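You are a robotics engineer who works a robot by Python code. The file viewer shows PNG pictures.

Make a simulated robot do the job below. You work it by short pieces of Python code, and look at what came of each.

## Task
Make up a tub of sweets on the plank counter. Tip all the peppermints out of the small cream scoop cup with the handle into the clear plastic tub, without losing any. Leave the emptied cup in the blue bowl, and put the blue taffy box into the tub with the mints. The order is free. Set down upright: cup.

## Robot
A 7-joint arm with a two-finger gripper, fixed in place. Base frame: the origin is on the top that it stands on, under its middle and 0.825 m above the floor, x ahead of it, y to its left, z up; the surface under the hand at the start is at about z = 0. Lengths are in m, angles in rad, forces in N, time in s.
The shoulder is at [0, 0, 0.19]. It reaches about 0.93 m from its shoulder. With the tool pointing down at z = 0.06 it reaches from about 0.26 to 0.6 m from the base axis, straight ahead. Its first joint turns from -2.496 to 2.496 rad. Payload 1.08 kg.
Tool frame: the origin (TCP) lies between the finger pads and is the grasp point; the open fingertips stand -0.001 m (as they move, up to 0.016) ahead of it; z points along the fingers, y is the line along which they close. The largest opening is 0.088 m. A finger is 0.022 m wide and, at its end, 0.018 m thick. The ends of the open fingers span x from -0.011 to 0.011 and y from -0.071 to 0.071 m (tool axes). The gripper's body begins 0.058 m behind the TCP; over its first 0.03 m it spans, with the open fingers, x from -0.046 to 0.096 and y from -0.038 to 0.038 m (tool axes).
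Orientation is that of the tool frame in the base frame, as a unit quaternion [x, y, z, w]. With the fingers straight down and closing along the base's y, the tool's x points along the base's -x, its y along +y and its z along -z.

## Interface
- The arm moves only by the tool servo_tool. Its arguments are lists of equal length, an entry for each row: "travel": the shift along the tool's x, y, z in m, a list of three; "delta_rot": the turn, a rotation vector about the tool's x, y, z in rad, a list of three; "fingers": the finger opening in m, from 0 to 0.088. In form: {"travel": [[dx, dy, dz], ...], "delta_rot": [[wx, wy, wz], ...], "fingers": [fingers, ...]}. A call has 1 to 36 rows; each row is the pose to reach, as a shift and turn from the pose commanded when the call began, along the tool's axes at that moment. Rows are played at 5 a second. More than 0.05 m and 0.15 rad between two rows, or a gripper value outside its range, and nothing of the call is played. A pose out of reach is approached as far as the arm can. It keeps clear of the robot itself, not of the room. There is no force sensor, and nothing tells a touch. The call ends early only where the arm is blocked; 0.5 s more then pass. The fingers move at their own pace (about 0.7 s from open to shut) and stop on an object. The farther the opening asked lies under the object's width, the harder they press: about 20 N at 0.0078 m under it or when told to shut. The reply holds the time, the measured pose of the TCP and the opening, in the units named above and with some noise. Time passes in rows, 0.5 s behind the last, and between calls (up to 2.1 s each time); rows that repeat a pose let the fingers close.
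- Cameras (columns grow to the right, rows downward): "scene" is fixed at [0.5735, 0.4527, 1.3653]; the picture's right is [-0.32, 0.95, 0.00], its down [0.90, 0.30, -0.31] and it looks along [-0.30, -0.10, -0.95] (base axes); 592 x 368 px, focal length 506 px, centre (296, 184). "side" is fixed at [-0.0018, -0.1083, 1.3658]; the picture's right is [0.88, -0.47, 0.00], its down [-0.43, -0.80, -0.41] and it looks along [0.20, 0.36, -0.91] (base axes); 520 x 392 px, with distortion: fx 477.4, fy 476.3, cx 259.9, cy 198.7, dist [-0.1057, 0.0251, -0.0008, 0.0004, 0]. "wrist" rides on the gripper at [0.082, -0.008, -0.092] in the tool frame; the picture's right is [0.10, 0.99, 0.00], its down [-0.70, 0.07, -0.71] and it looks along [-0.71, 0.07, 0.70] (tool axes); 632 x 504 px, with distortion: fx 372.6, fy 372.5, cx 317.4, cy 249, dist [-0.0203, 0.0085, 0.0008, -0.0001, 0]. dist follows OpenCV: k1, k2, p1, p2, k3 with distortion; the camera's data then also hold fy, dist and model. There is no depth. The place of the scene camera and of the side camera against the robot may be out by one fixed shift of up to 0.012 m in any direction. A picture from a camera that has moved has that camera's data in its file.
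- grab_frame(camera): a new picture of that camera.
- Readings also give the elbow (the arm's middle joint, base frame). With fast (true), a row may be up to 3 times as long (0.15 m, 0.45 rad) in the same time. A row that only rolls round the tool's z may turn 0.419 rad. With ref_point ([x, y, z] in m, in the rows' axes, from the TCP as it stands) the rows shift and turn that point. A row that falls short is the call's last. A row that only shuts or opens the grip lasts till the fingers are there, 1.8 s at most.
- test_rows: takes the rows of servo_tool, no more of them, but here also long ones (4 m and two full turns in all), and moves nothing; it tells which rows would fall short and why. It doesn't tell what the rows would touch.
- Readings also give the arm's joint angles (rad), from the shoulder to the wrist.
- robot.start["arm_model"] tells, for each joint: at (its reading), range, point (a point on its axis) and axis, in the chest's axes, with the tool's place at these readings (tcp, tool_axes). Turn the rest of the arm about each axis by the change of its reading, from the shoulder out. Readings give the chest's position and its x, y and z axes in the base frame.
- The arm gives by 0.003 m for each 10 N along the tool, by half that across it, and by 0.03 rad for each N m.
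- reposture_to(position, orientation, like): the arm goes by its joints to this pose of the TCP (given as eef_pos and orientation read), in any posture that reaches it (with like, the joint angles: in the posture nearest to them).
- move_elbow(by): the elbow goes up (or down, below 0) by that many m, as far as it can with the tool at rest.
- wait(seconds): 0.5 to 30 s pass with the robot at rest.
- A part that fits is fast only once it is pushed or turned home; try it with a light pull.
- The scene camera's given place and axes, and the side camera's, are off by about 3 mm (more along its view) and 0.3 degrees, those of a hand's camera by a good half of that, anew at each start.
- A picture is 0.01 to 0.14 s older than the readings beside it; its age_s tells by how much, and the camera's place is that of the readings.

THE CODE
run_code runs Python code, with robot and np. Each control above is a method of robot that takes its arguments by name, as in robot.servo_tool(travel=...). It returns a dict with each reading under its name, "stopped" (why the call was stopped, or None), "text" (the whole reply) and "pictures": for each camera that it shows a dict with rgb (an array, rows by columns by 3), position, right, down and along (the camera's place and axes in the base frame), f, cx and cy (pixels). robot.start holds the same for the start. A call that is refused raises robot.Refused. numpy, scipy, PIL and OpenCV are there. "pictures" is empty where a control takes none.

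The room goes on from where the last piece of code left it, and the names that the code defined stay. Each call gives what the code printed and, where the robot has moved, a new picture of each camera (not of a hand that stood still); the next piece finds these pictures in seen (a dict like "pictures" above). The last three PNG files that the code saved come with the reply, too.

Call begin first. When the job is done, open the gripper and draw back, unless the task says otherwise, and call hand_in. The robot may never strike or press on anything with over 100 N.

Request:
begin()

```text
The code runs in /workdir/runs/start0.
t: 0.0
eef_pos: [0.2679, 0.2825, 0.4356]
orientation: [0.0, 1.0, 0.0, 0.0]
opening: 0.088
joint angles: [-0.932, 0.112, 0.07, 0.251, -0.136, 0.599, 0.855]
elbow: [0.1425, 0.1387, 0.6521]
chest position: [-0.0004, -0.0009, 0.2753]
chest axes: [[1.0, -0.0002, 0.0], [0.0002, 1.0, 0.0], [0.0, 0.0, 1.0]]
at 0 s; pictures: scene, wrist, side
```

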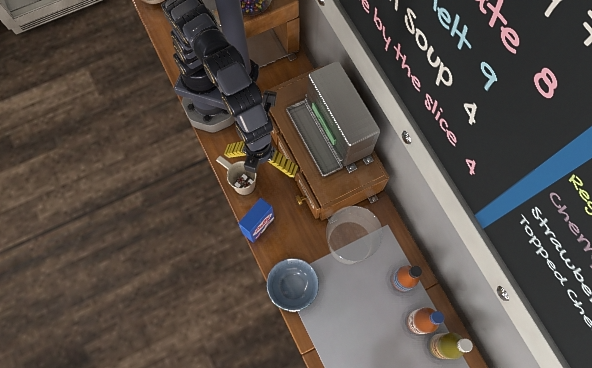

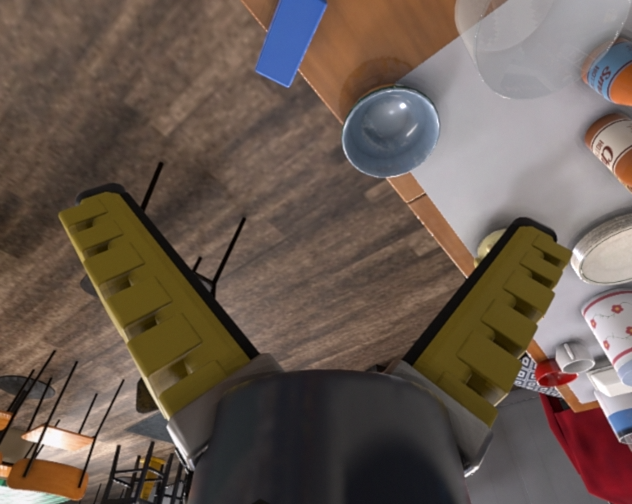

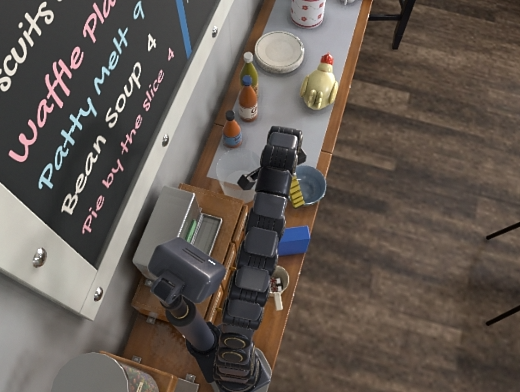

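```python
from PIL import Image
import cv2, json
S=robot.start
print(S.keys())
print(S['text'])
print(S['arm_model'])
for k,p in S['pictures'].items():
    print(k,{a:(b if a!='rgb' else b.shape) for a,b in p.items()})
def crop(p,box,scale,name):
    im=Image.fromarray(p['rgb']).crop(box)
    im=im.resize((im.width*scale,im.height*scale),Image.LANCZOS); im.save(name)
crop(S['pictures']['scene'],(170,90,430,330),4,'a.png')
crop(S['pictures']['side'],(180,110,360,350),5,'b.png')
```

```text
dict_keys(['stopped', 'text', 't', 'eef_pos', 'orientation', 'opening', 'joint angles', 'elbow', 'chest position', 'chest axes', 'pictures', 'arm_model'])
t: 0.0
eef_pos: [0.2679, 0.2825, 0.4356]
orientation: [0.0, 1.0, 0.0, 0.0]
opening: 0.088
joint angles: [-0.932, 0.112, 0.07, 0.251, -0.136, 0.599, 0.855]
elbow: [0.1425, 0.1387, 0.6521]
chest position: [-0.0004, -0.0009, 0.2753]
chest axes: [[1.0, -0.0002, 0.0], [0.0002, 1.0, 0.0], [0.0, 0.0, 1.0]]
{'at': [-0.9327, 0.1117, 0.07034, 0.2508, -0.13614, 0.59935, 0.85556], 'range': [[-2.46091, 2.46091], [-0.41888, 0.64577], [-0.62832, 0.62832], [-0.29671, 0.64577], [-2.86234, 2.86234], [-0.68068, 0.68068], [-3.00197, 3.00197]], 'point': [[0.0, 0.0, -0.085], [0.0111, 0.015, 0.1104], [0.0362, 0.0423, 0.2162], [0.1422, 0.138, 0.3775], [0.178, 0.1793, 0.3902], [0.2673, 0.282, 0.3356], [0.2673, 0.282, 0.2756]], 'axis': [[0.0, 0.0, -1.0], [-2.4097, 1.7869, 0.0], [1.1249, 1.517, -0.6582], [-3.0715, 2.5072, 0.529], [0.6391, 0.7354, 0.2255], [-2.2644, 1.9679, 0.0], [0.0, 0.0, -1.0]], 'slides': [False, False, False, False, False, False, False], 'tcp': [0.2673, 0.282, 0.1607], 'tool_axes': [[-1.0, 0.0003, 0.0], [0.0003, 1.0, 0.0], [0.0, 0.0, -1.0]]}
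scene {'position': array([0.5735, 0.4527, 1.3653]), 'right': array([-0.3159,  0.9488,  0.    ]), 'down': array([ 0.9009,  0.2999, -0.3138]), 'along': array([-0.2977, -0.0991, -0.9495]), 'f': 505.5, 'cx': 296.0, 'cy': 184.0, 'age_s': 0.037, 'rgb': (368, 592, 3)}
wrist {'position': array([0.1868, 0.2734, 0.5278]), 'right': array([-1.019e-01,  9.948e-01,  3.000e-04]), 'down': array([0.7011, 0.0715, 0.7094]), 'along': array([ 0.7057,  0.0725, -0.7048]), 'f': 372.6, 'cx': 317.4, 'cy': 249.0, 'fy': 372.5, 'dist': array([-0.0203,  0.0085,  0.0008, -0.0001,  0.    ]), 'model': 'radial', 'age_s': 0.033, 'rgb': (504, 632, 3)}
side {'position': array([-0.0018, -0.1083,  1.3658]), 'right': array([ 0.8809, -0.4733,  0.    ]), 'down': array([-0.4309, -0.802 , -0.4137]), 'along': array([ 0.1958,  0.3645, -0.9104]), 'f': 477.4, 'cx': 259.9, 'cy': 198.7, 'fy': 476.3, 'dist': array([-0.1057,  0.0251, -0.0008,  0.0004,  0.    ]), 'model': 'radial', 'age_s': 0.046, 'rgb': (392, 520, 3)}
at 0 s; pictures: a.png, b.png
```

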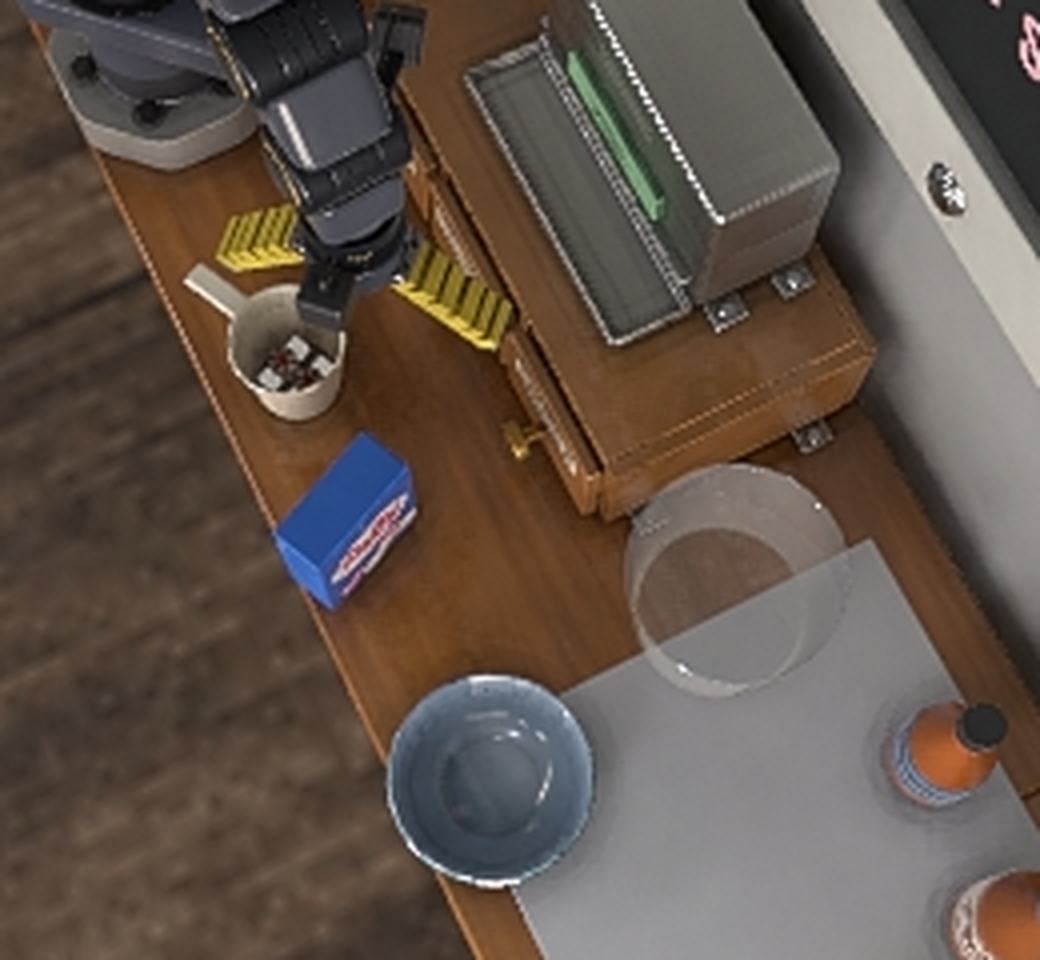

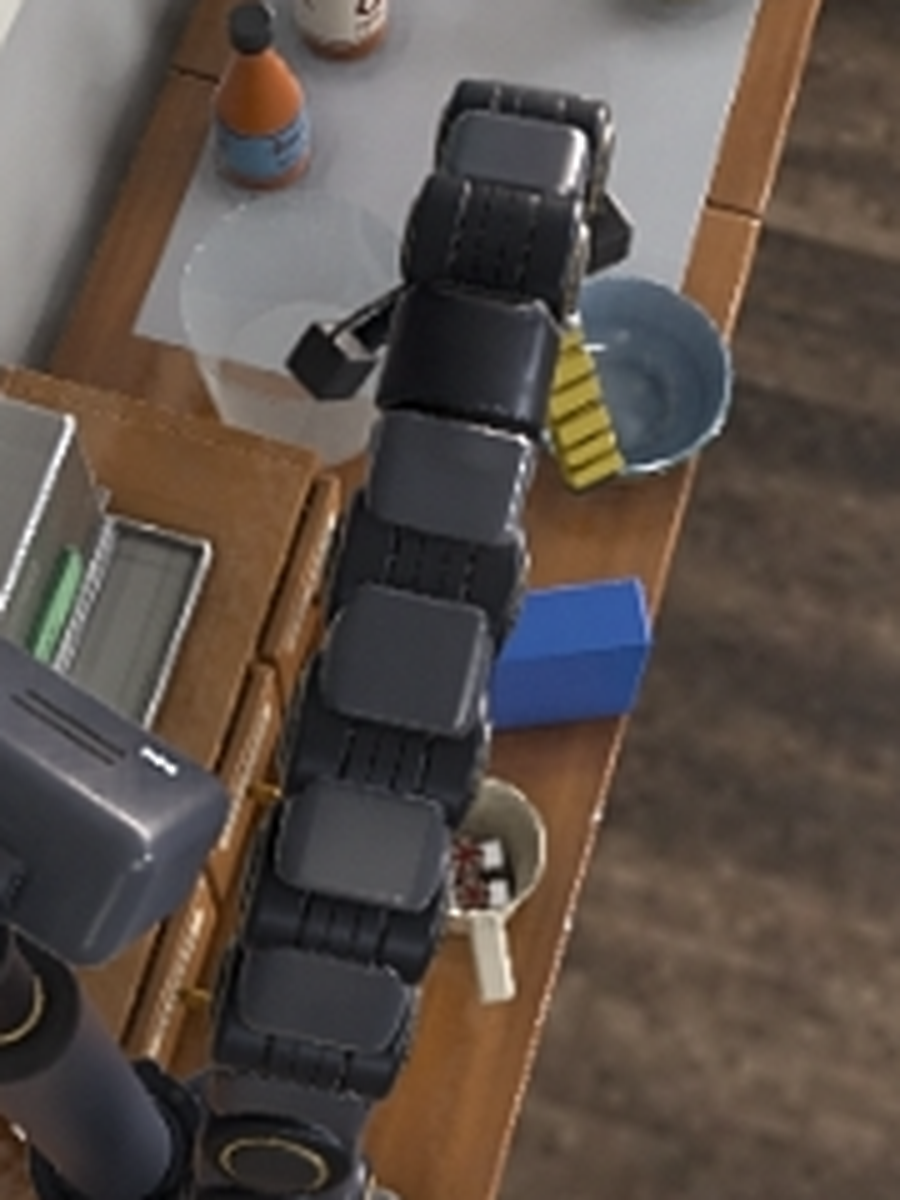

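```python
from scipy.spatial.transform import Rotation as Rot
from scipy.optimize import least_squares
def Kd(p):
    K=np.array([[p['f'],0,p['cx']],[0,p.get('fy',p['f']),p['cy']],[0,0,1.]])
    return K,np.array(p.get('dist',np.zeros(5)),float)
def Rc(p): return np.array([p['right'],p['down'],p['along']],float)
def ray(p,u,v):
    K,d=Kd(p)
    x=cv2.undistortPoints(np.array([[[u,v]]],float),K,d)[0,0]
    r=Rc(p).T@np.array([x[0],x[1],1]); return r/np.linalg.norm(r)
def onz(p,u,v,z):
    r=ray(p,u,v); o=np.array(p['position']); return o+r*(z-o[2])/r[2]
def proj(p,X):
    K,d=Kd(p); X=np.atleast_2d(X).astype(float)
    Xc=(X-np.array(p['position']))@Rc(p).T
    return cv2.projectPoints(Xc,np.zeros(3),np.zeros(3),K,d)[0][:,0]
def tri(obs):
    A=np.zeros((3,3));b=np.zeros(3)
    for p,u,v in obs:
        r=ray(p,u,v);M=np.eye(3)-np.outer(r,r);A+=M;b+=M@np.array(p['position'])
    X=np.linalg.solve(A,b)
    return X,[np.round(proj(p,X)[0]-[u,v],1) for p,u,v in obs]
np.set_printoptions(precision=4,suppress=True,linewidth=150)
sc=S['pictures']['scene'];sd=S['pictures']['side'];wr=S['pictures']['wrist']
A=lambda x,y:(sc,170+x/4-.5,90+y/4-.5)
B=lambda x,y:(sd,180+x/5-.5,110+y/5-.5)
print('handle end',tri([A(193,272),B(497,998)]))
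print('cup rim c',tri([A(287,340),B(477,850)]))
print('bowl',tri([A(490,780),B(635,375),(wr,391,131)]))
print('tub rim',tri([A(737,575),B(293,300)]))
print('box c1',tri([A(275,537),B(648,645),(wr,256,71)]))
print('box c2',tri([A(327,575),B(638,580),(wr,288,87)]))
print('box',onz(*A(365,433),.07),onz(*A(408,462),.07), onz(*A(335,610),0))
print('bottle cap',tri([A(983,725),B(250,20)]))
print('drawer corner',tri([A(607,470),B(318,458)]))
print('toaster',tri([A(720,218),B(72,418)]))
print('tray',tri([A(615,342),B(208,543)]))
print('tub base',onz(*A(722,608),0))
for q in [(100,170),(330,640),(480,950)]: print(onz(*A(*q),0))
```

```text
handle end (array([0.1654, 0.0932, 0.0811]), [array([ 0.3, -0.1]), array([0.3, 0.1])])
cup rim c (array([0.1937, 0.1705, 0.0851]), [array([-0.3,  0.2]), array([-0.3, -0.1])])
bowl (array([0.4241, 0.3937, 0.0567]), [array([0.5, 0.5]), array([-1.6, -0.3]), array([-4. ,  1.7])])
tub rim (array([0.2574, 0.5041, 0.1155]), [array([ 1.1, -0.6]), array([1. , 0.3])])
box c1 (array([0.3312, 0.2206, 0.1245]), [array([0.7, 0.5]), array([ 0.7, -1.4]), array([-3.9, -4.7])])
box c2 (array([0.3445, 0.2569, 0.125 ]), [array([-0.6,  0.4]), array([ 0.2, -1.4]), array([-1.3, -3.9])])
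box [0.2339 0.2403 0.07  ] [0.2438 0.2742 0.07  ] [0.3413 0.2519 0.    ]
bottle cap (array([0.3113, 0.6652, 0.1627]), [array([ 0.7, -0.3]), array([0.5, 0.2])])
drawer corner (array([0.2209, 0.4046, 0.1219]), [array([ 0.5, -0.3]), array([0.5, 0.1])])
toaster (array([0.0942, 0.4261, 0.2643]), [array([ 0.1, -0. ]), array([ 0.1, -0. ])])
tray (array([0.1406, 0.3837, 0.132 ]), [array([ 0.3, -0.2]), array([0.3, 0.1])])
tub base [0.2562 0.5031 0.    ]
[ 0.0868 -0.0243  0.    ]
[0.3619 0.2558 0.    ]
[0.5225 0.4179 0.    ]
at 0 s; pictures: none, as the robot has not moved
```

```python
from scipy.spatial.transform import Slerp
cur={'p':np.array(S['eef_pos']),'R':Rot.from_quat(S['orientation']),'g':0.088,'q':np.array(S['joint angles'])}
def toolR(az,tilt,roll=0):
    # tool z leans by tilt (deg) from straight down toward azimuth az; roll 0: camera on the side az+180 (or below)
    return Rot.from_euler('z',az,degrees=True)*Rot.from_euler('y',-tilt,degrees=True)*Rot.from_quat([0,1,0,0])*Rot.from_euler('z',roll,degrees=True)
def rel(poses,gs):
    Ri=cur['R'].inv()
    return dict(travel=[Ri.apply(p-cur['p']).tolist() for p,R in poses],delta_rot=[(Ri*R).as_rotvec().tolist() for p,R in poses],fingers=[float(g) for g in gs])
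def interp(p0,R0,p1,R1,v=0.03,w=0.1,ease=True):
    d=np.linalg.norm(p1-p0);a=(R0.inv()*R1).magnitude()
    n=max(1,int(np.ceil(max(d/v,a/w)*(1.5 if ease else 1))))
    ts=np.arange(1,n+1)/n
    if ease: ts=3*ts**2-2*ts**3
    sl=Slerp([0,1],Rot.concatenate([R0,R1]))
    return [(p0+(p1-p0)*t,sl(min(1,t))) for t in ts]
last=None
def report(r):
    pm=np.array(r['eef_pos']);Rm=Rot.from_quat(r['orientation'])
    cur['q']=np.array(r['joint angles'])
    print('t',r['t'],'pos',pm,'err',np.round(pm-cur['p'],4),'rot err',round((cur['R'].inv()*Rm).magnitude(),3),'open',r['opening'],'q',r['joint angles'],'elbow',r['elbow'],'stopped',r['stopped'])
def play(poses,gs=None):
    global last
    if gs is None: gs=[cur['g']]*len(poses)
    i=0
    while i<len(poses):
        j=i
        while j<len(poses) and j-i<36 and (cur['R'].inv()*poses[j][1]).magnitude()<2.9: j+=1
        r=robot.servo_tool(**rel(poses[i:j],gs[i:j])); last=r
        cur['p'],cur['R']=poses[j-1];cur['g']=gs[j-1]
        report(r)
        if r['stopped'] or np.linalg.norm(np.array(r['eef_pos'])-cur['p'])>0.008:
            print(r['text']); cur['p']=np.array(r['eef_pos']);cur['R']=Rot.from_quat(r['orientation']); raise RuntimeError('stopped')
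        i=j
    return r
def move(p=None,R=None,v=0.03,w=0.1,g=None):
    p=cur['p'] if p is None else np.array(p,float); R=cur['R'] if R is None else R
    ps=interp(cur['p'],cur['R'],p,R,v,w)
    return play(ps,[cur['g'] if g is None else g]*len(ps))
def test(poses):
    r=robot.test_rows(**rel([(np.array(p,float),R) for p,R in poses],[cur['g']]*len(poses)))
    return r
r=test([([0.27,0.28,0.33],toolR(-90,0))]);print(r)
r=test([([0.194,0.17,0.07],toolR(70,0))]);print(r)
r=test([([0.194,0.17,0.07],toolR(115,45,180))]);print(r)
```

```text
{'stopped': None, 'text': 'every row is in reach', 'every row is in reach': '', 'pictures': {}}
{'stopped': None, 'text': 'would fall short: row 1 (row 1: joint 4 at its end (1 is at the shoulder); short by 0.011 m and 0.035 rad; no clear posture reaches the last pose from here; it does with the tool turned by [-0.244, -0.105, 0.0] rad about the base axes)', 'would fall short': 'row 1 (row 1: joint 4 at its end (1 is at the shoulder); short by 0.011 m and 0.035 rad; no clear posture reaches the last pose from here; it does with the tool turned by [-0.244, -0.105, 0.0] rad about the base axes)', 'pictures': {}}
{'stopped': None, 'text': 'every row is in reach', 'every row is in reach': '', 'pictures': {}}
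at 0 s; pictures: scene, wrist, side
```

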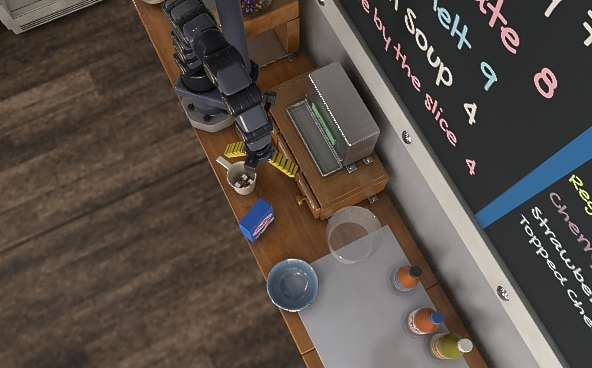

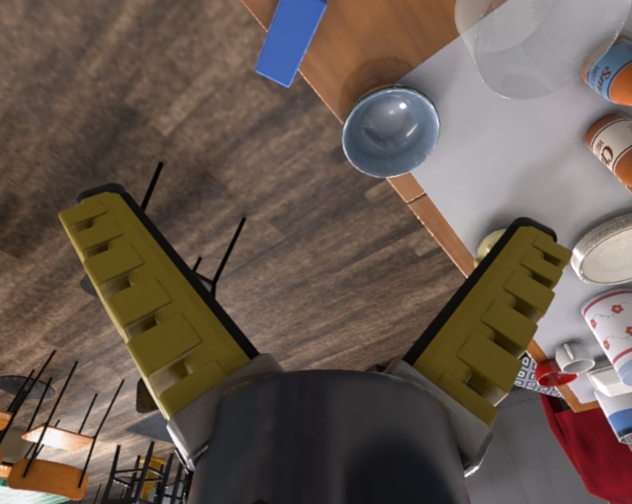

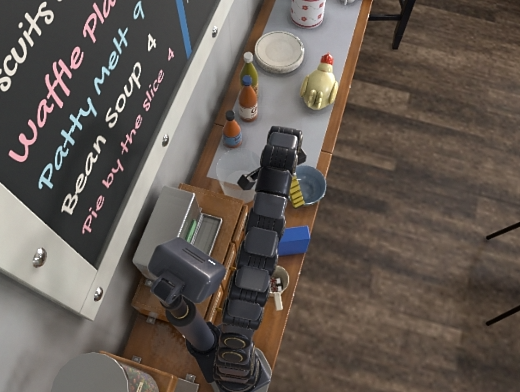

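```python
views={}
def snap(name,cams=('wrist',)):
    for c in cams:
        r=robot.grab_frame(camera=c); views[name+'_'+c]=r['pictures'][c]
    return views[name+'_'+cams[0]]
log=[]
r=move([0.27,0.29,0.33],toolR(-100,0)); log.append(r)
print(r['pictures'].keys())
v1=snap('v1',('wrist','scene','side'))
```

```text
t 5.5 pos [0.2688 0.2894 0.329 ] err [-0.0012 -0.0006 -0.001 ] rot err 0.003 open 0.088 q [-0.66, 0.115, -0.141, 0.36, 0.271, 0.45, 2.438] elbow [0.1328, 0.177, 0.613] stopped None
dict_keys([])
at 6 s; pictures: scene, wrist, side
```

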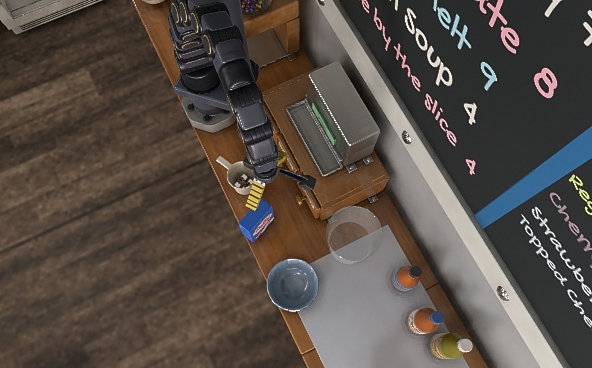

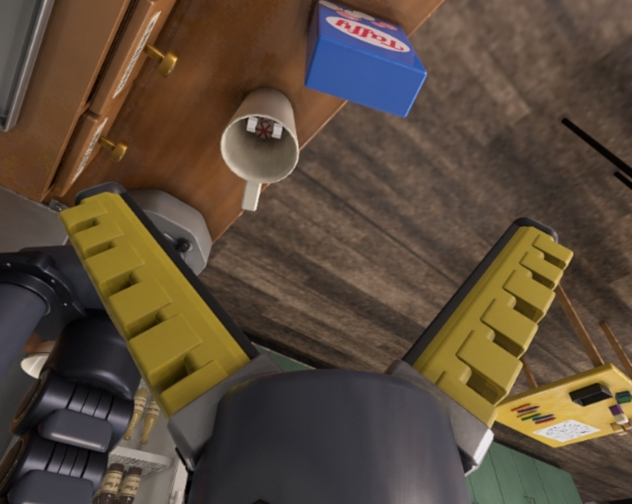

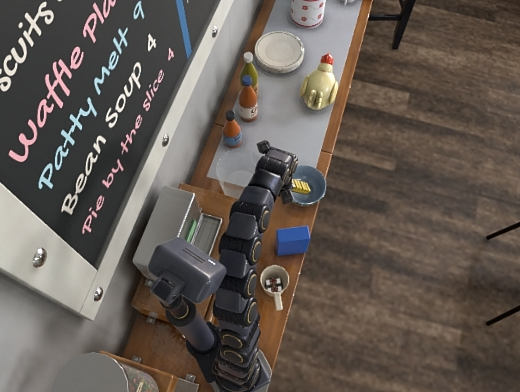

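```python
crop(v1,(200,0,440,230),4,'a.png')
crop(views['v1_side'],(240,210,330,320),8,'b.png')
AM=S['arm_model'];q0=np.array(AM['at']);PT=np.array(AM['point']);AX=np.array(AM['axis']);RG=np.array(AM['range']);CH=np.array(S['chest position'])
def fk(q,pts=False):
    R=np.eye(3);t=np.zeros(3);P=[]
    for i in range(7):
        P.append(R@PT[i]+t+CH)
        Ri=Rot.from_rotvec(AX[i]*(q[i]-q0[i])).as_matrix()
        t=t+R@(PT[i]-Ri@PT[i]);R=R@Ri
    p=R@np.array(AM['tcp'])+t+CH; Rt=Rot.from_matrix(R@np.array(AM['tool_axes']).T)
    return (p,Rt,np.array(P)) if pts else (p,Rt)
p,R,P=fk(cur['q'],True);print(p,(R.inv()*cur['R']).magnitude(),P)
print(fk(np.zeros(7),True))
```

```text
[0.2411 0.2593 0.3504] 0.00504886782474445 [[-0.0004 -0.0009  0.1903]
 [ 0.0143  0.0106  0.3857]
 [ 0.0467  0.0307  0.4911]
 [ 0.1228  0.1603  0.6455]
 [ 0.1647  0.1956  0.6333]
 [ 0.2408  0.2592  0.5253]
 [ 0.2409  0.2592  0.4653]]
(array([ 0.1813, -0.0047,  1.0494]), Rotation.from_matrix(array([[ 1.    , -0.0001,  0.0001],
                            [ 0.0001,  1.    ,  0.0002],
                            [-0.0001, -0.0002,  1.    ]])), array([[-0.0004, -0.0009,  0.1903],
       [ 0.0183, -0.0009,  0.3857],
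       [ 0.0183, -0.0048,  0.4977],
       [ 0.0975, -0.0048,  0.6981],
       [ 0.0974, -0.0047,  0.7542],
       [ 0.1813, -0.0048,  0.8745],
       [ 0.1813, -0.0047,  0.9345]]))
at 6 s; pictures: a.png, b.png
```

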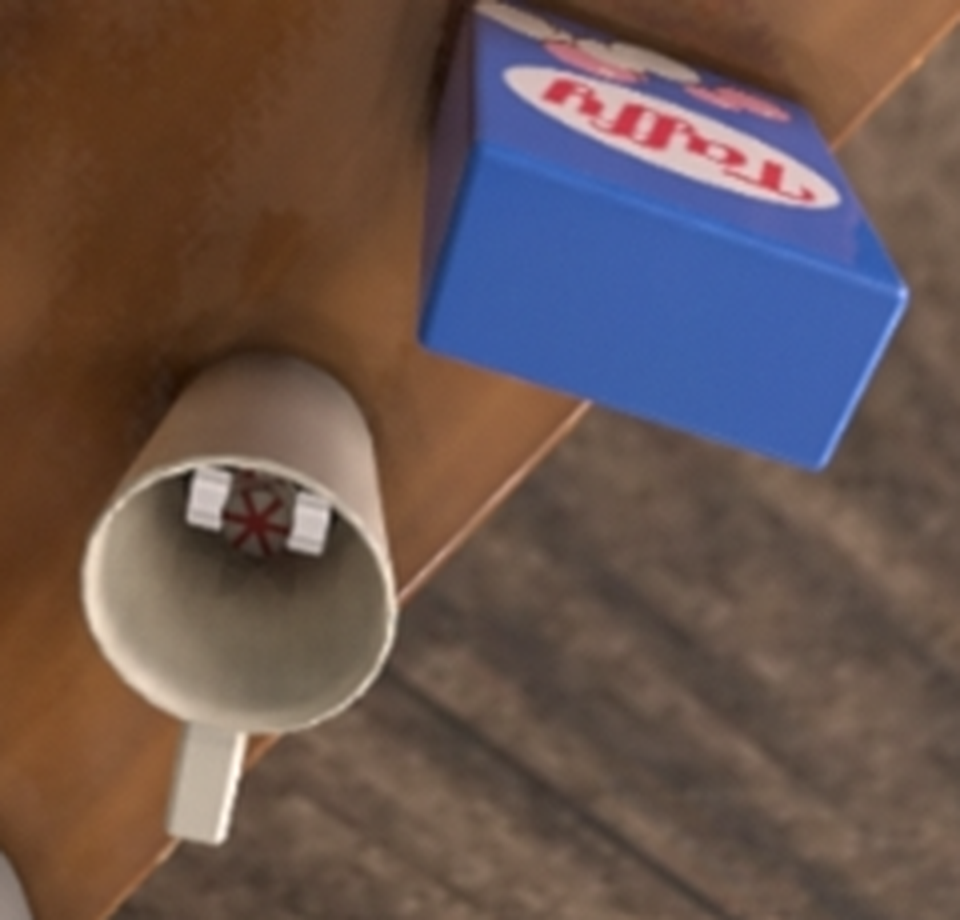

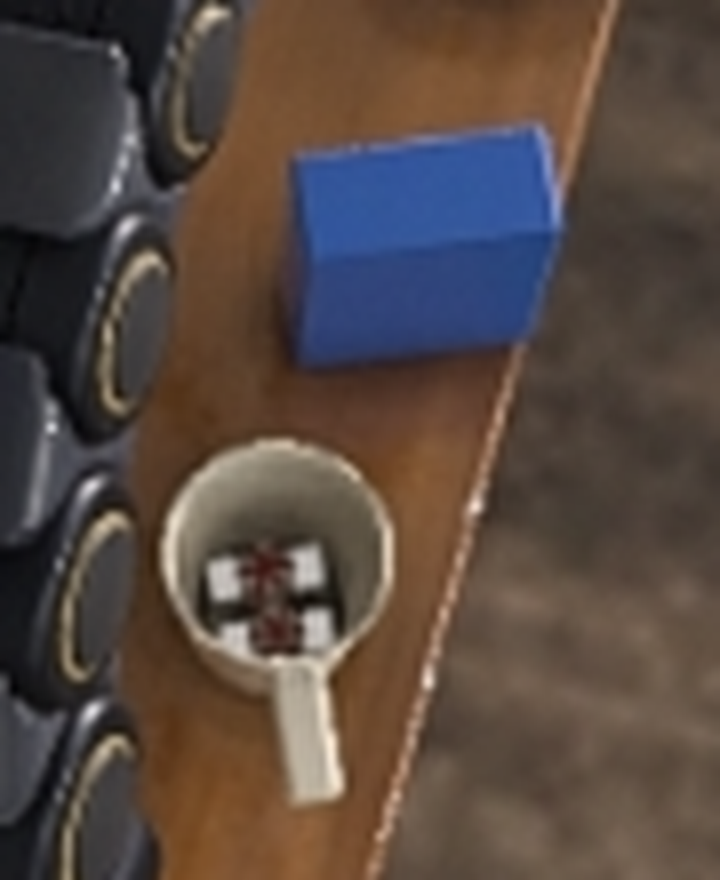

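```python
def Rx(a): c,s=np.cos(a),np.sin(a); return np.array([[1,0,0],[0,c,-s],[0,s,c]])
def Ry(a): c,s=np.cos(a),np.sin(a); return np.array([[c,0,s],[0,1,0],[-s,0,c]])
def Rz(a): c,s=np.cos(a),np.sin(a); return np.array([[c,-s,0],[s,c,0],[0,0,1]])
def fk(q,pts=False):
    d=0.056;p=np.array([0,0,0.275]);R=Rz(-q[0]);P=[p]
    for M in [Ry(q[1])]*3+[Rx(q[2])]*2+[Ry(q[3])]*4:
        R=R@M;p=p+d*R[:,2];P.append(p)
    R=R@Rz(q[4]);p=p+0.054*R[:,2];P.append(p)
    M=Ry(q[5])
    for L in (d,d,0.06):
        R=R@M;p=p+L*R[:,2];P.append(p)
    R=R@Rz(q[6]);p=p+0.115*R[:,2];P.append(p)
    return (p,R,np.array(P)) if pts else (p,R)
for r in [S]+log:
    p,R,P=fk(r['joint angles'],True);print(p-r['eef_pos'],Rot.from_matrix(R.T@Rot.from_quat(r['orientation']).as_matrix()).as_rotvec(),P[8]-r['elbow'])
sd1=views['v1_side']
W=lambda x,y:(v1,200+x/4-.5,y/4-.5)
B1=lambda x,y:(sd1,240+x/8-.5,210+y/8-.5)
print('box top near-left',tri([W(422,342),B1(315,260),A(365,433)]))
print('box top far-left',tri([W(480,148),B1(295,157),A(408,462)]))
print('box top far-right',tri([W(908,290),B1(543,125),A(327,575),(wr,288,87)]))
print('box top near-right',tri([W(825,470),B1(560,228),A(275,537),(wr,256,71)]))
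print('box bot far-right',tri([W(795,103),A(335,610)]))
print('box bot far-left',tri([W(475,0),A(417,512)]))
print('handle end',tri([W(196,840),B1(318,800),A(193,272)]))
print('cup rim',tri([W(240,595),B1(278,553),A(287,340)]))
```

```text
[-0.0004 -0.0005 -0.0008] [-0.0006 -0.     -0.    ] [-0.0003 -0.0006 -0.0002]
[ 0.0004 -0.0001  0.001 ] [ 0.0015 -0.0008  0.0015] [ 0.0014 -0.0006  0.0011]
box top near-left (array([0.2517, 0.2509, 0.1177]), [array([-7.2,  4.6]), array([ 0.3, -0.3]), array([0.3, 2.2])])
box top far-left (array([0.2639, 0.2858, 0.1245]), [array([-10.6,   8. ]), array([ 0.6, -0.6]), array([0.7, 2.7])])
box top far-right (array([0.347 , 0.258 , 0.1243]), [array([-7.5,  3.6]), array([ 0.4, -1.6]), array([-0.5,  1.5]), array([-0.3, -1.7])])
box top near-right (array([0.3341, 0.2217, 0.1232]), [array([-7.5,  3.3]), array([ 1. , -1.5]), array([0.8, 1.9]), array([-2.6, -2.1])])
box bot far-right (array([0.3457, 0.2596, 0.0142]), [array([-2.1,  6.7]), array([1.7, 1.4])])
box bot far-left (array([0.2701, 0.2928, 0.0438]), [array([-1.4,  6.7]), array([1.5, 1.2])])
handle end (array([0.1677, 0.0923, 0.0721]), [array([-4.6,  1.4]), array([0.7, 0.2]), array([0.2, 1.7])])
cup rim (array([0.1961, 0.1734, 0.0762]), [array([-5.4,  3.5]), array([0.5, 0.3]), array([0.7, 2.4])])
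at 6 s; pictures: none, as the robot has not moved
```

```python
def ik(p,R,qs,wreg=1e-3):
    Rm=R.as_matrix() if isinstance(R,Rot) else R
    qs=np.clip(qs,RG[:,0]+1e-4,RG[:,1]-1e-4)
    sc_=np.array([1,3,2,4,1,3,1.])
    def f(q):
        pp,RR=fk(q);return np.r_[pp-p,0.2*Rot.from_matrix(RR.T@Rm).as_rotvec(),wreg*(q-qs)*sc_]
    s=least_squares(f,qs,bounds=(RG[:,0],RG[:,1]),max_nfev=100)
    return s.x,np.linalg.norm(s.fun[:6])
ps=[([0.24,0.20,0.24],toolR(-100,0)),([0.27,0.20,0.24],toolR(-100,-15)),([0.27,0.17,0.25],toolR(170,0)),([0.27,0.17,0.25],toolR(140,0))]
for p,R in ps:
    print(ik(np.array(p),R,cur['q']),test([(p,R)])['text'])
r=move([0.24,0.20,0.24],toolR(-100,-15)); log.append(r)
v2=snap('v2',('wrist','scene','side'))
```

```text
(array([-0.652 ,  0.0672, -0.104 ,  0.5358,  0.2823,  0.2708,  2.2426]), np.float64(1.1067081691374483e-05)) every row is in reach
(array([-0.5078,  0.0591,  0.0382,  0.5621,  0.2444,  0.1889,  2.0368]), np.float64(1.6061651501603562e-05)) every row is in reach
(array([-0.2587,  0.0102, -0.6283,  0.5238,  1.3777,  0.464 ,  3.002 ]), np.float64(0.019516969219376894)) would fall short: row 1 (row 1: the arm would meet the robot's body; short by 0.057 m and 0.628 rad; another posture of the arm reaches the last pose)
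(array([-0.3633,  0.0204, -0.504 ,  0.6278,  1.577 ,  0.3731,  3.002 ]), np.float64(0.07613813289517735)) would fall short: row 1 (row 1: the arm would meet the robot's body; short by 0.083 m and 1.222 rad; another posture of the arm reaches the last pose)
t 7.3 pos [0.24   0.2004 0.2409] err [0.     0.0004 0.0009] rot err 0.006 open 0.088 q [-0.557, 0.031, 0.07, 0.595, 0.131, 0.166, 2.162] elbow [0.1485, 0.0698, 0.5942] stopped None
at 7 s; pictures: scene, wrist, side
```

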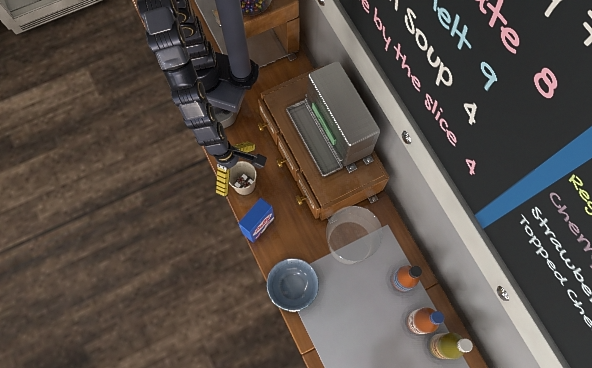

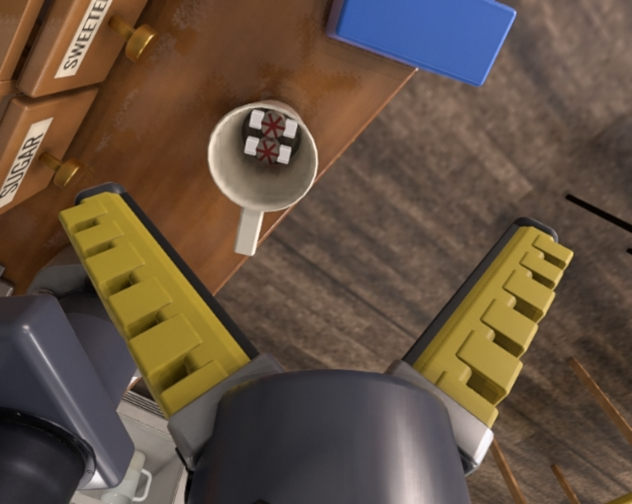

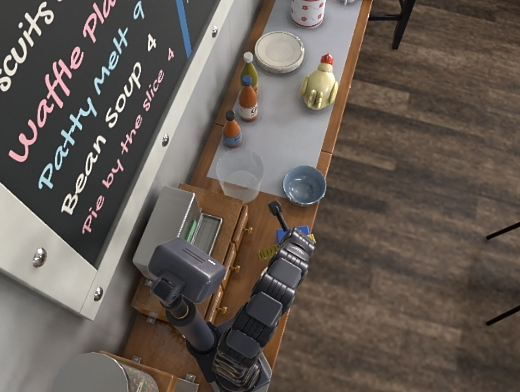

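```python
crop(v2,(190,85,340,265),6,'a.png')
crop(views['v2_side'],(200,130,340,220),7,'b.png')
p=[0.27,0.17,0.22];R=toolR(-50,-15)
print(test([(p,R)])['text'])
r=move(p,R); log.append(r)
v3=snap('v3',('wrist','scene','side'))
```

```text
every row is in reach
t 10.4 pos [0.2693 0.1694 0.2214] err [-0.0007 -0.0006  0.0014] rot err 0.004 open 0.088 q [-0.492, 0.101, 0.26, 0.522, -0.333, 0.278, 1.459] elbow [0.2241, 0.0274, 0.5622] stopped None
at 10 s; pictures: scene, wrist, side, a.png, b.png
```

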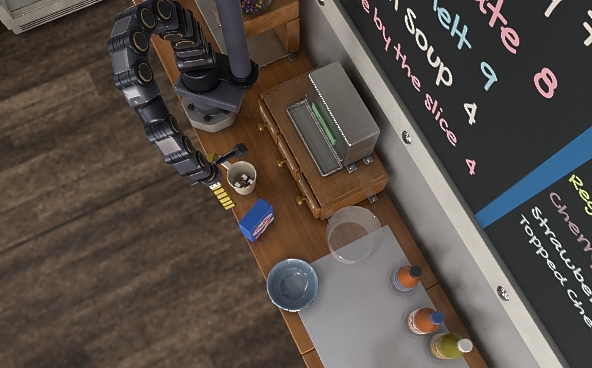

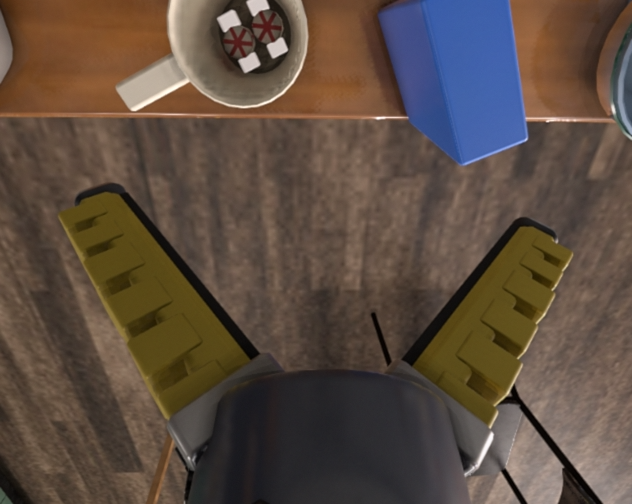

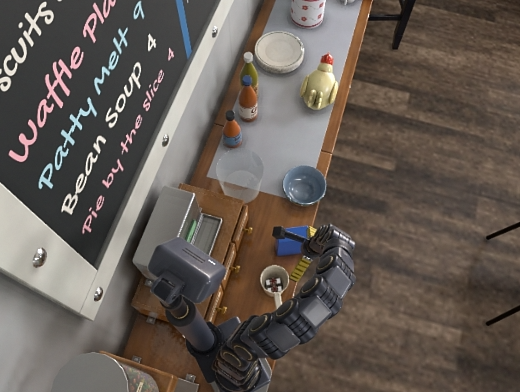

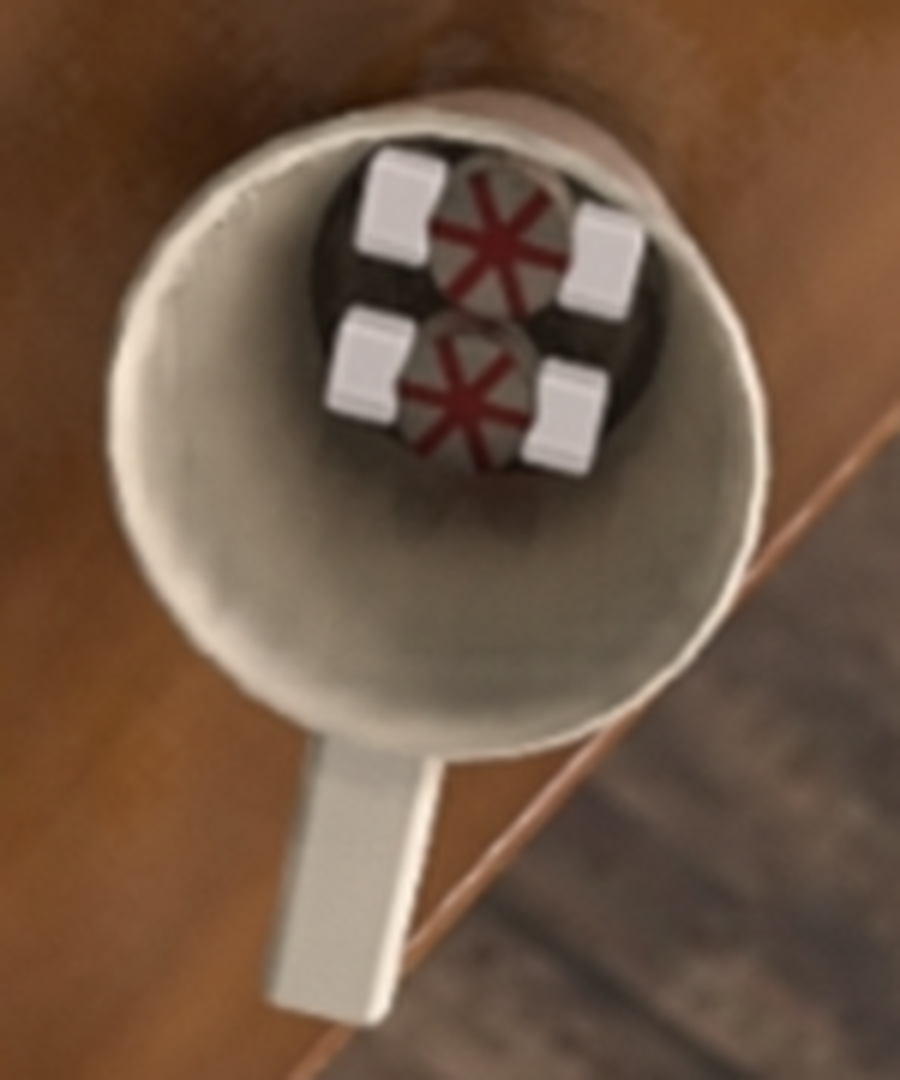

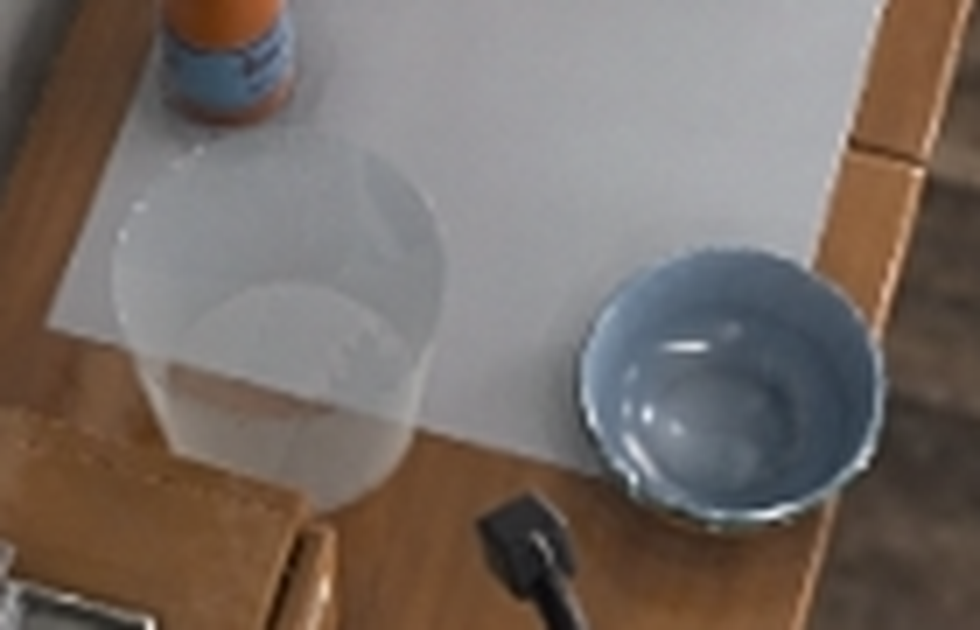

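```python
crop(v3,(100,0,330,130),5,'a.png')
crop(v3,(360,0,560,180),5,'c.png')
p=[0.30,0.29,0.29];R=toolR(45,-15)
print(test([([0.28,0.2,0.29],cur['R']),(p,R)])['text'])
r=move([0.28,0.2,0.29])
r=move(p,R); log.append(r)
v4=snap('v4',('wrist','scene','side'))
```

```text
every row is in reach
t 11.7 pos [0.2787 0.1999 0.2914] err [-0.0013 -0.0001  0.0014] rot err 0.004 open 0.088 q [-0.634, 0.079, 0.244, 0.452, -0.236, 0.377, 1.503] elbow [0.2054, 0.0428, 0.5987] stopped None
t 17.0 pos [0.2988 0.2898 0.2908] err [-0.0012 -0.0002  0.0008] rot err 0.006 open 0.088 q [-1.112, 0.218, 0.25, 0.244, -0.379, 0.572, 0.054] elbow [0.2173, 0.1939, 0.5622] stopped None
at 17 s; pictures: scene, wrist, side, a.png, c.png
```

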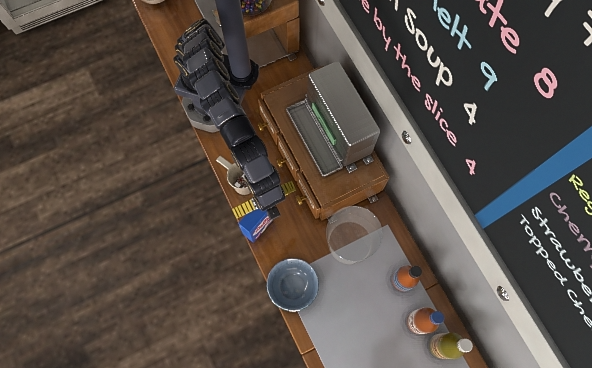

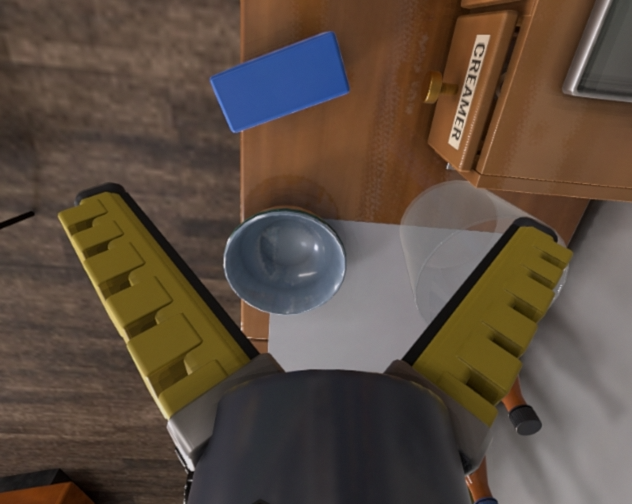

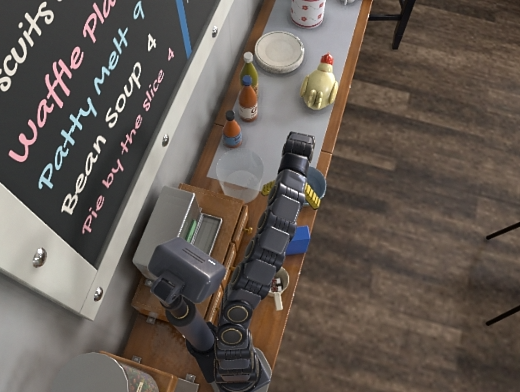

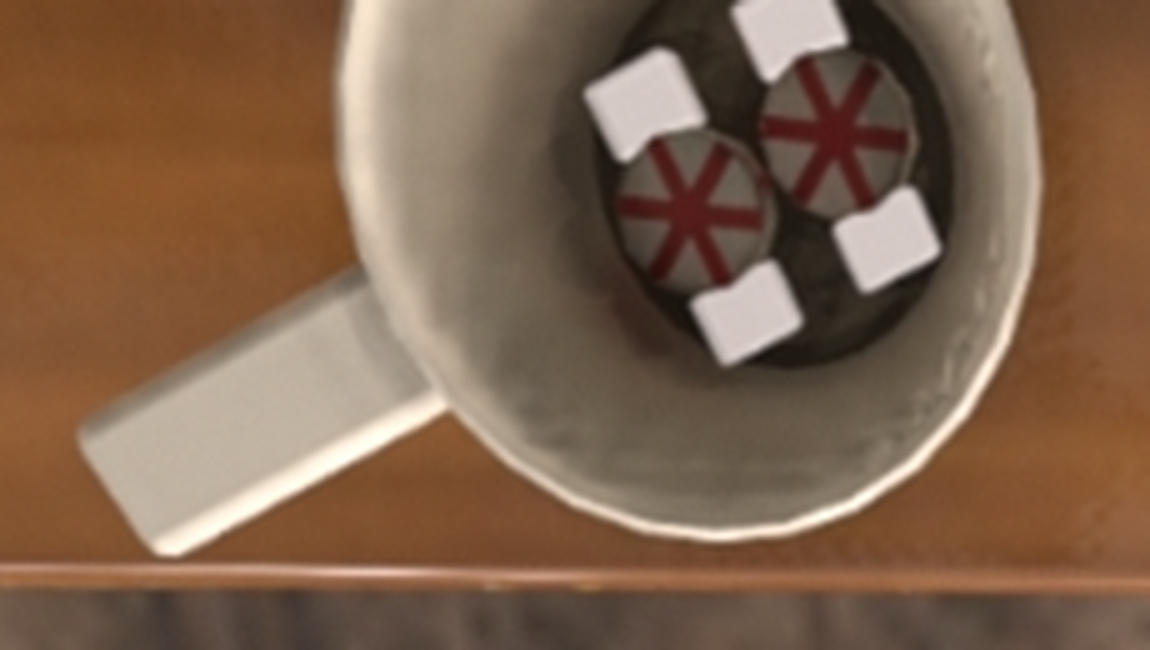

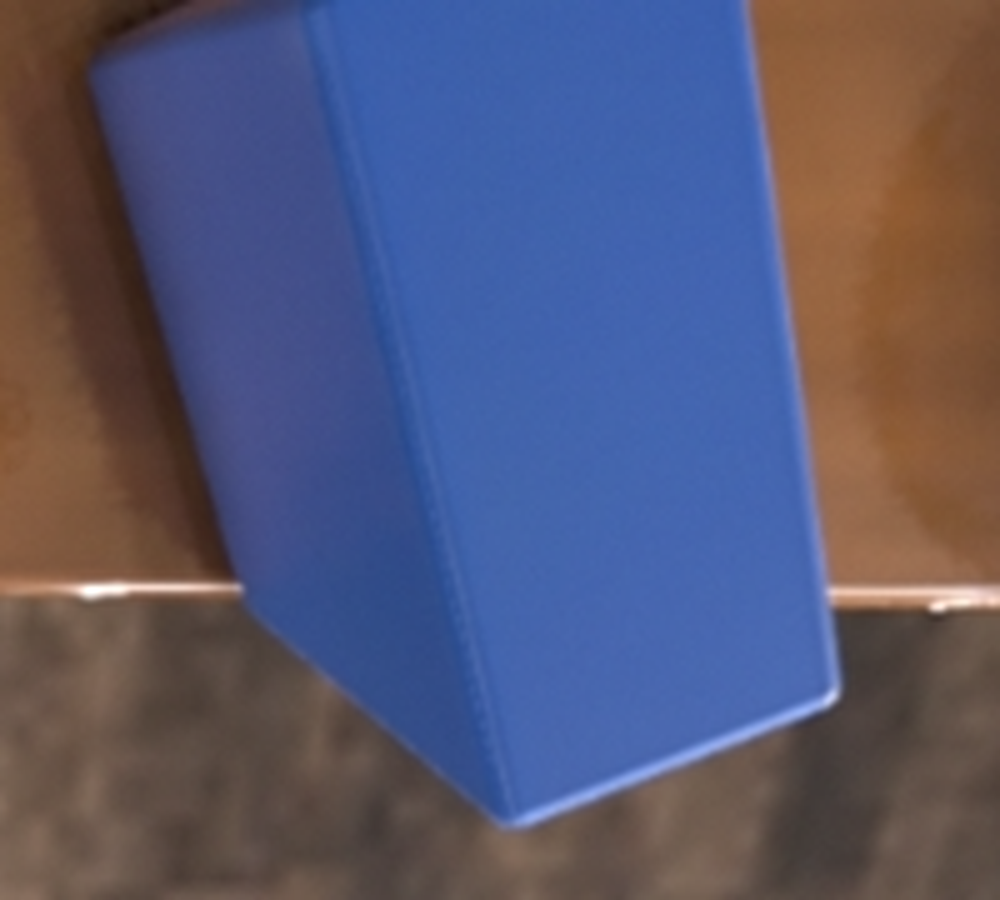

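```python
W2=lambda x,y:(v2,190+x/6-.5,85+y/6-.5)
W3=lambda x,y:(v3,100+x/5-.5,y/5-.5)
W3b=lambda x,y:(v3,360+x/5-.5,y/5-.5)
print('mint near handle',tri([W(256,520),W2(465,405),W3(690,210)]))
print('mint far',tri([W2(497,246),W3(836,135)]))
print('handle end',tri([W(196,840),W2(325,1012),W3(120,495)]))
print('box top near-left',tri([W(422,342),(v2,335,37),(v4,333,31)]))
print('box top far-left',tri([W(480,148),(v4,349.5,92)]))
print('box top far-right',tri([W(908,290),(v2,516,10),W3b(840,695),(v4,233,133),(wr,288,87)]))
print('box top near-right',tri([W(825,470),(v2,481,85),W3b(510,828),(v4,210,79),(wr,256,71)]))
p=[0.27,0.41,0.30];R=toolR(75,-15)
print(test([(p,R)])['text'])
r=move(p,R); log.append(r)
v5=snap('v5',('wrist','scene','side'))
crop(v4,(200,170,600,350),3,'a.png')
```

```text
mint near handle (array([0.1976, 0.166 , 0.015 ]), [array([-0.6,  0.4]), array([-1.3, -1.6]), array([0.8, 3.1])])
mint far (array([0.2067, 0.1904, 0.0292]), [array([-1.4, -0.1]), array([0.9, 1.6])])
handle end (array([0.1742, 0.0984, 0.0783]), [array([-1. ,  0.4]), array([-1.1, -1.3]), array([1.9, 3.3])])
box top near-left (array([0.256 , 0.2534, 0.1173]), [array([-2.3,  0.9]), array([-2.6, -1.9]), array([-4.3,  2.8])])
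box top far-left (array([0.2695, 0.2902, 0.1229]), [array([-3.4,  0.2]), array([-2.8,  2.3])])
box top far-right (array([0.3512, 0.2591, 0.1232]), [array([-2.2,  1.3]), array([-3.9, -0.7]), array([-1.9,  1.3]), array([-0.8,  2.4]), array([0.5, 1.9])])
box top near-right (array([0.3379, 0.2237, 0.1231]), [array([-2.9,  0.6]), array([-3.4, -1.8]), array([-1.2,  1.1]), array([-1.5,  3.6]), array([-0.6,  1.8])])
every row is in reach
t 19.0 pos [0.2687 0.4083 0.2995] err [-0.0013 -0.0017 -0.0005] rot err 0.004 open 0.088 q [-1.22, 0.344, 0.117, 0.072, -0.216, 0.686, -0.354] elbow [0.1717, 0.3072, 0.5193] stopped None
at 19 s; pictures: scene, wrist, side, a.png
```

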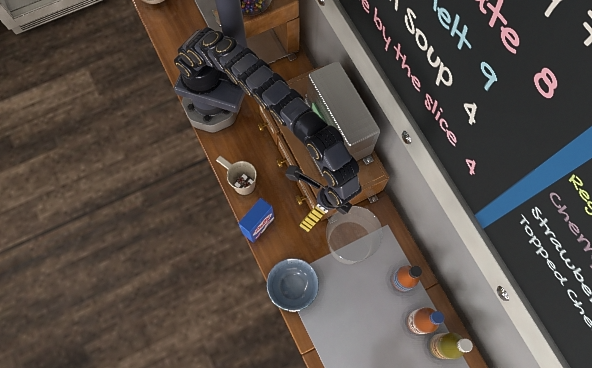

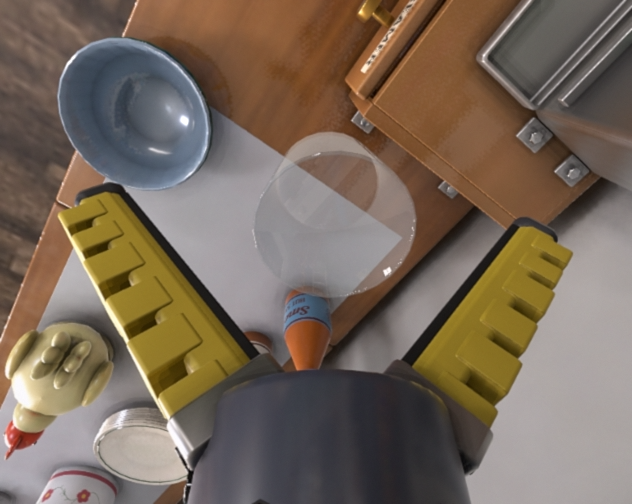

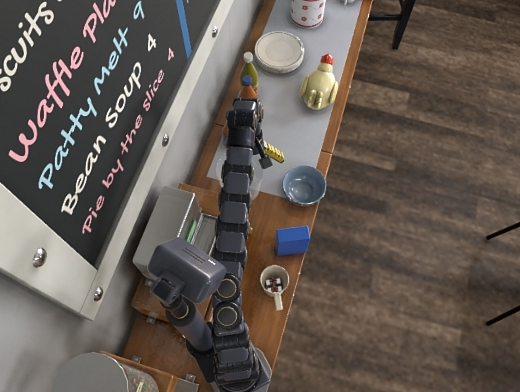

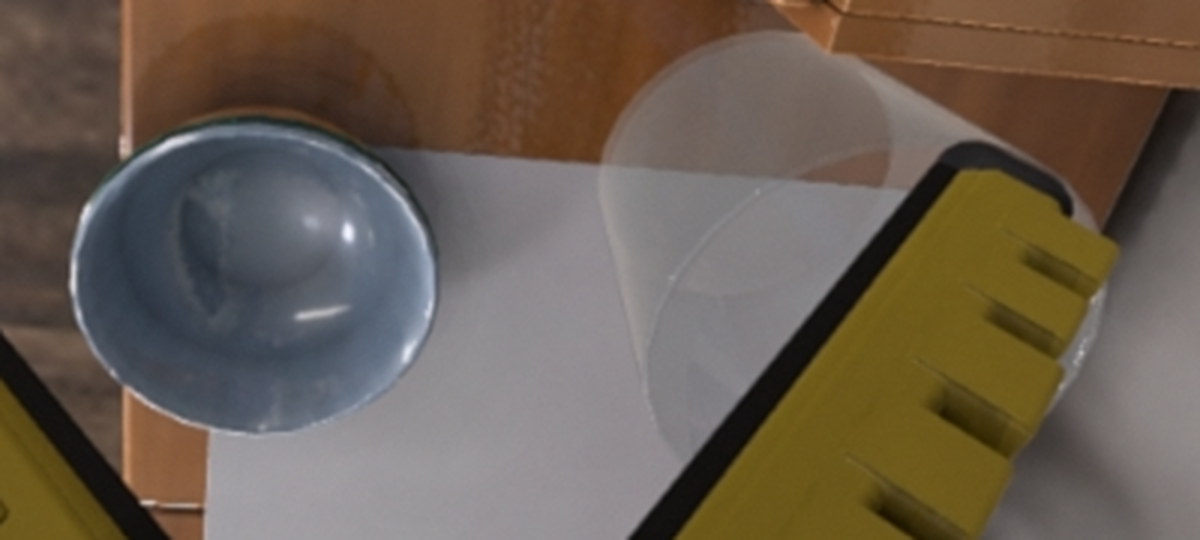

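```python
crop(v5,(235,115,435,315),5,'a.png')
crop(v5,(45,25,225,205),5,'b.png')
crop(views['v3_scene'],(255,195,395,320),7,'c.png')
```

```text
at 19 s; pictures: a.png, b.png, c.png
```

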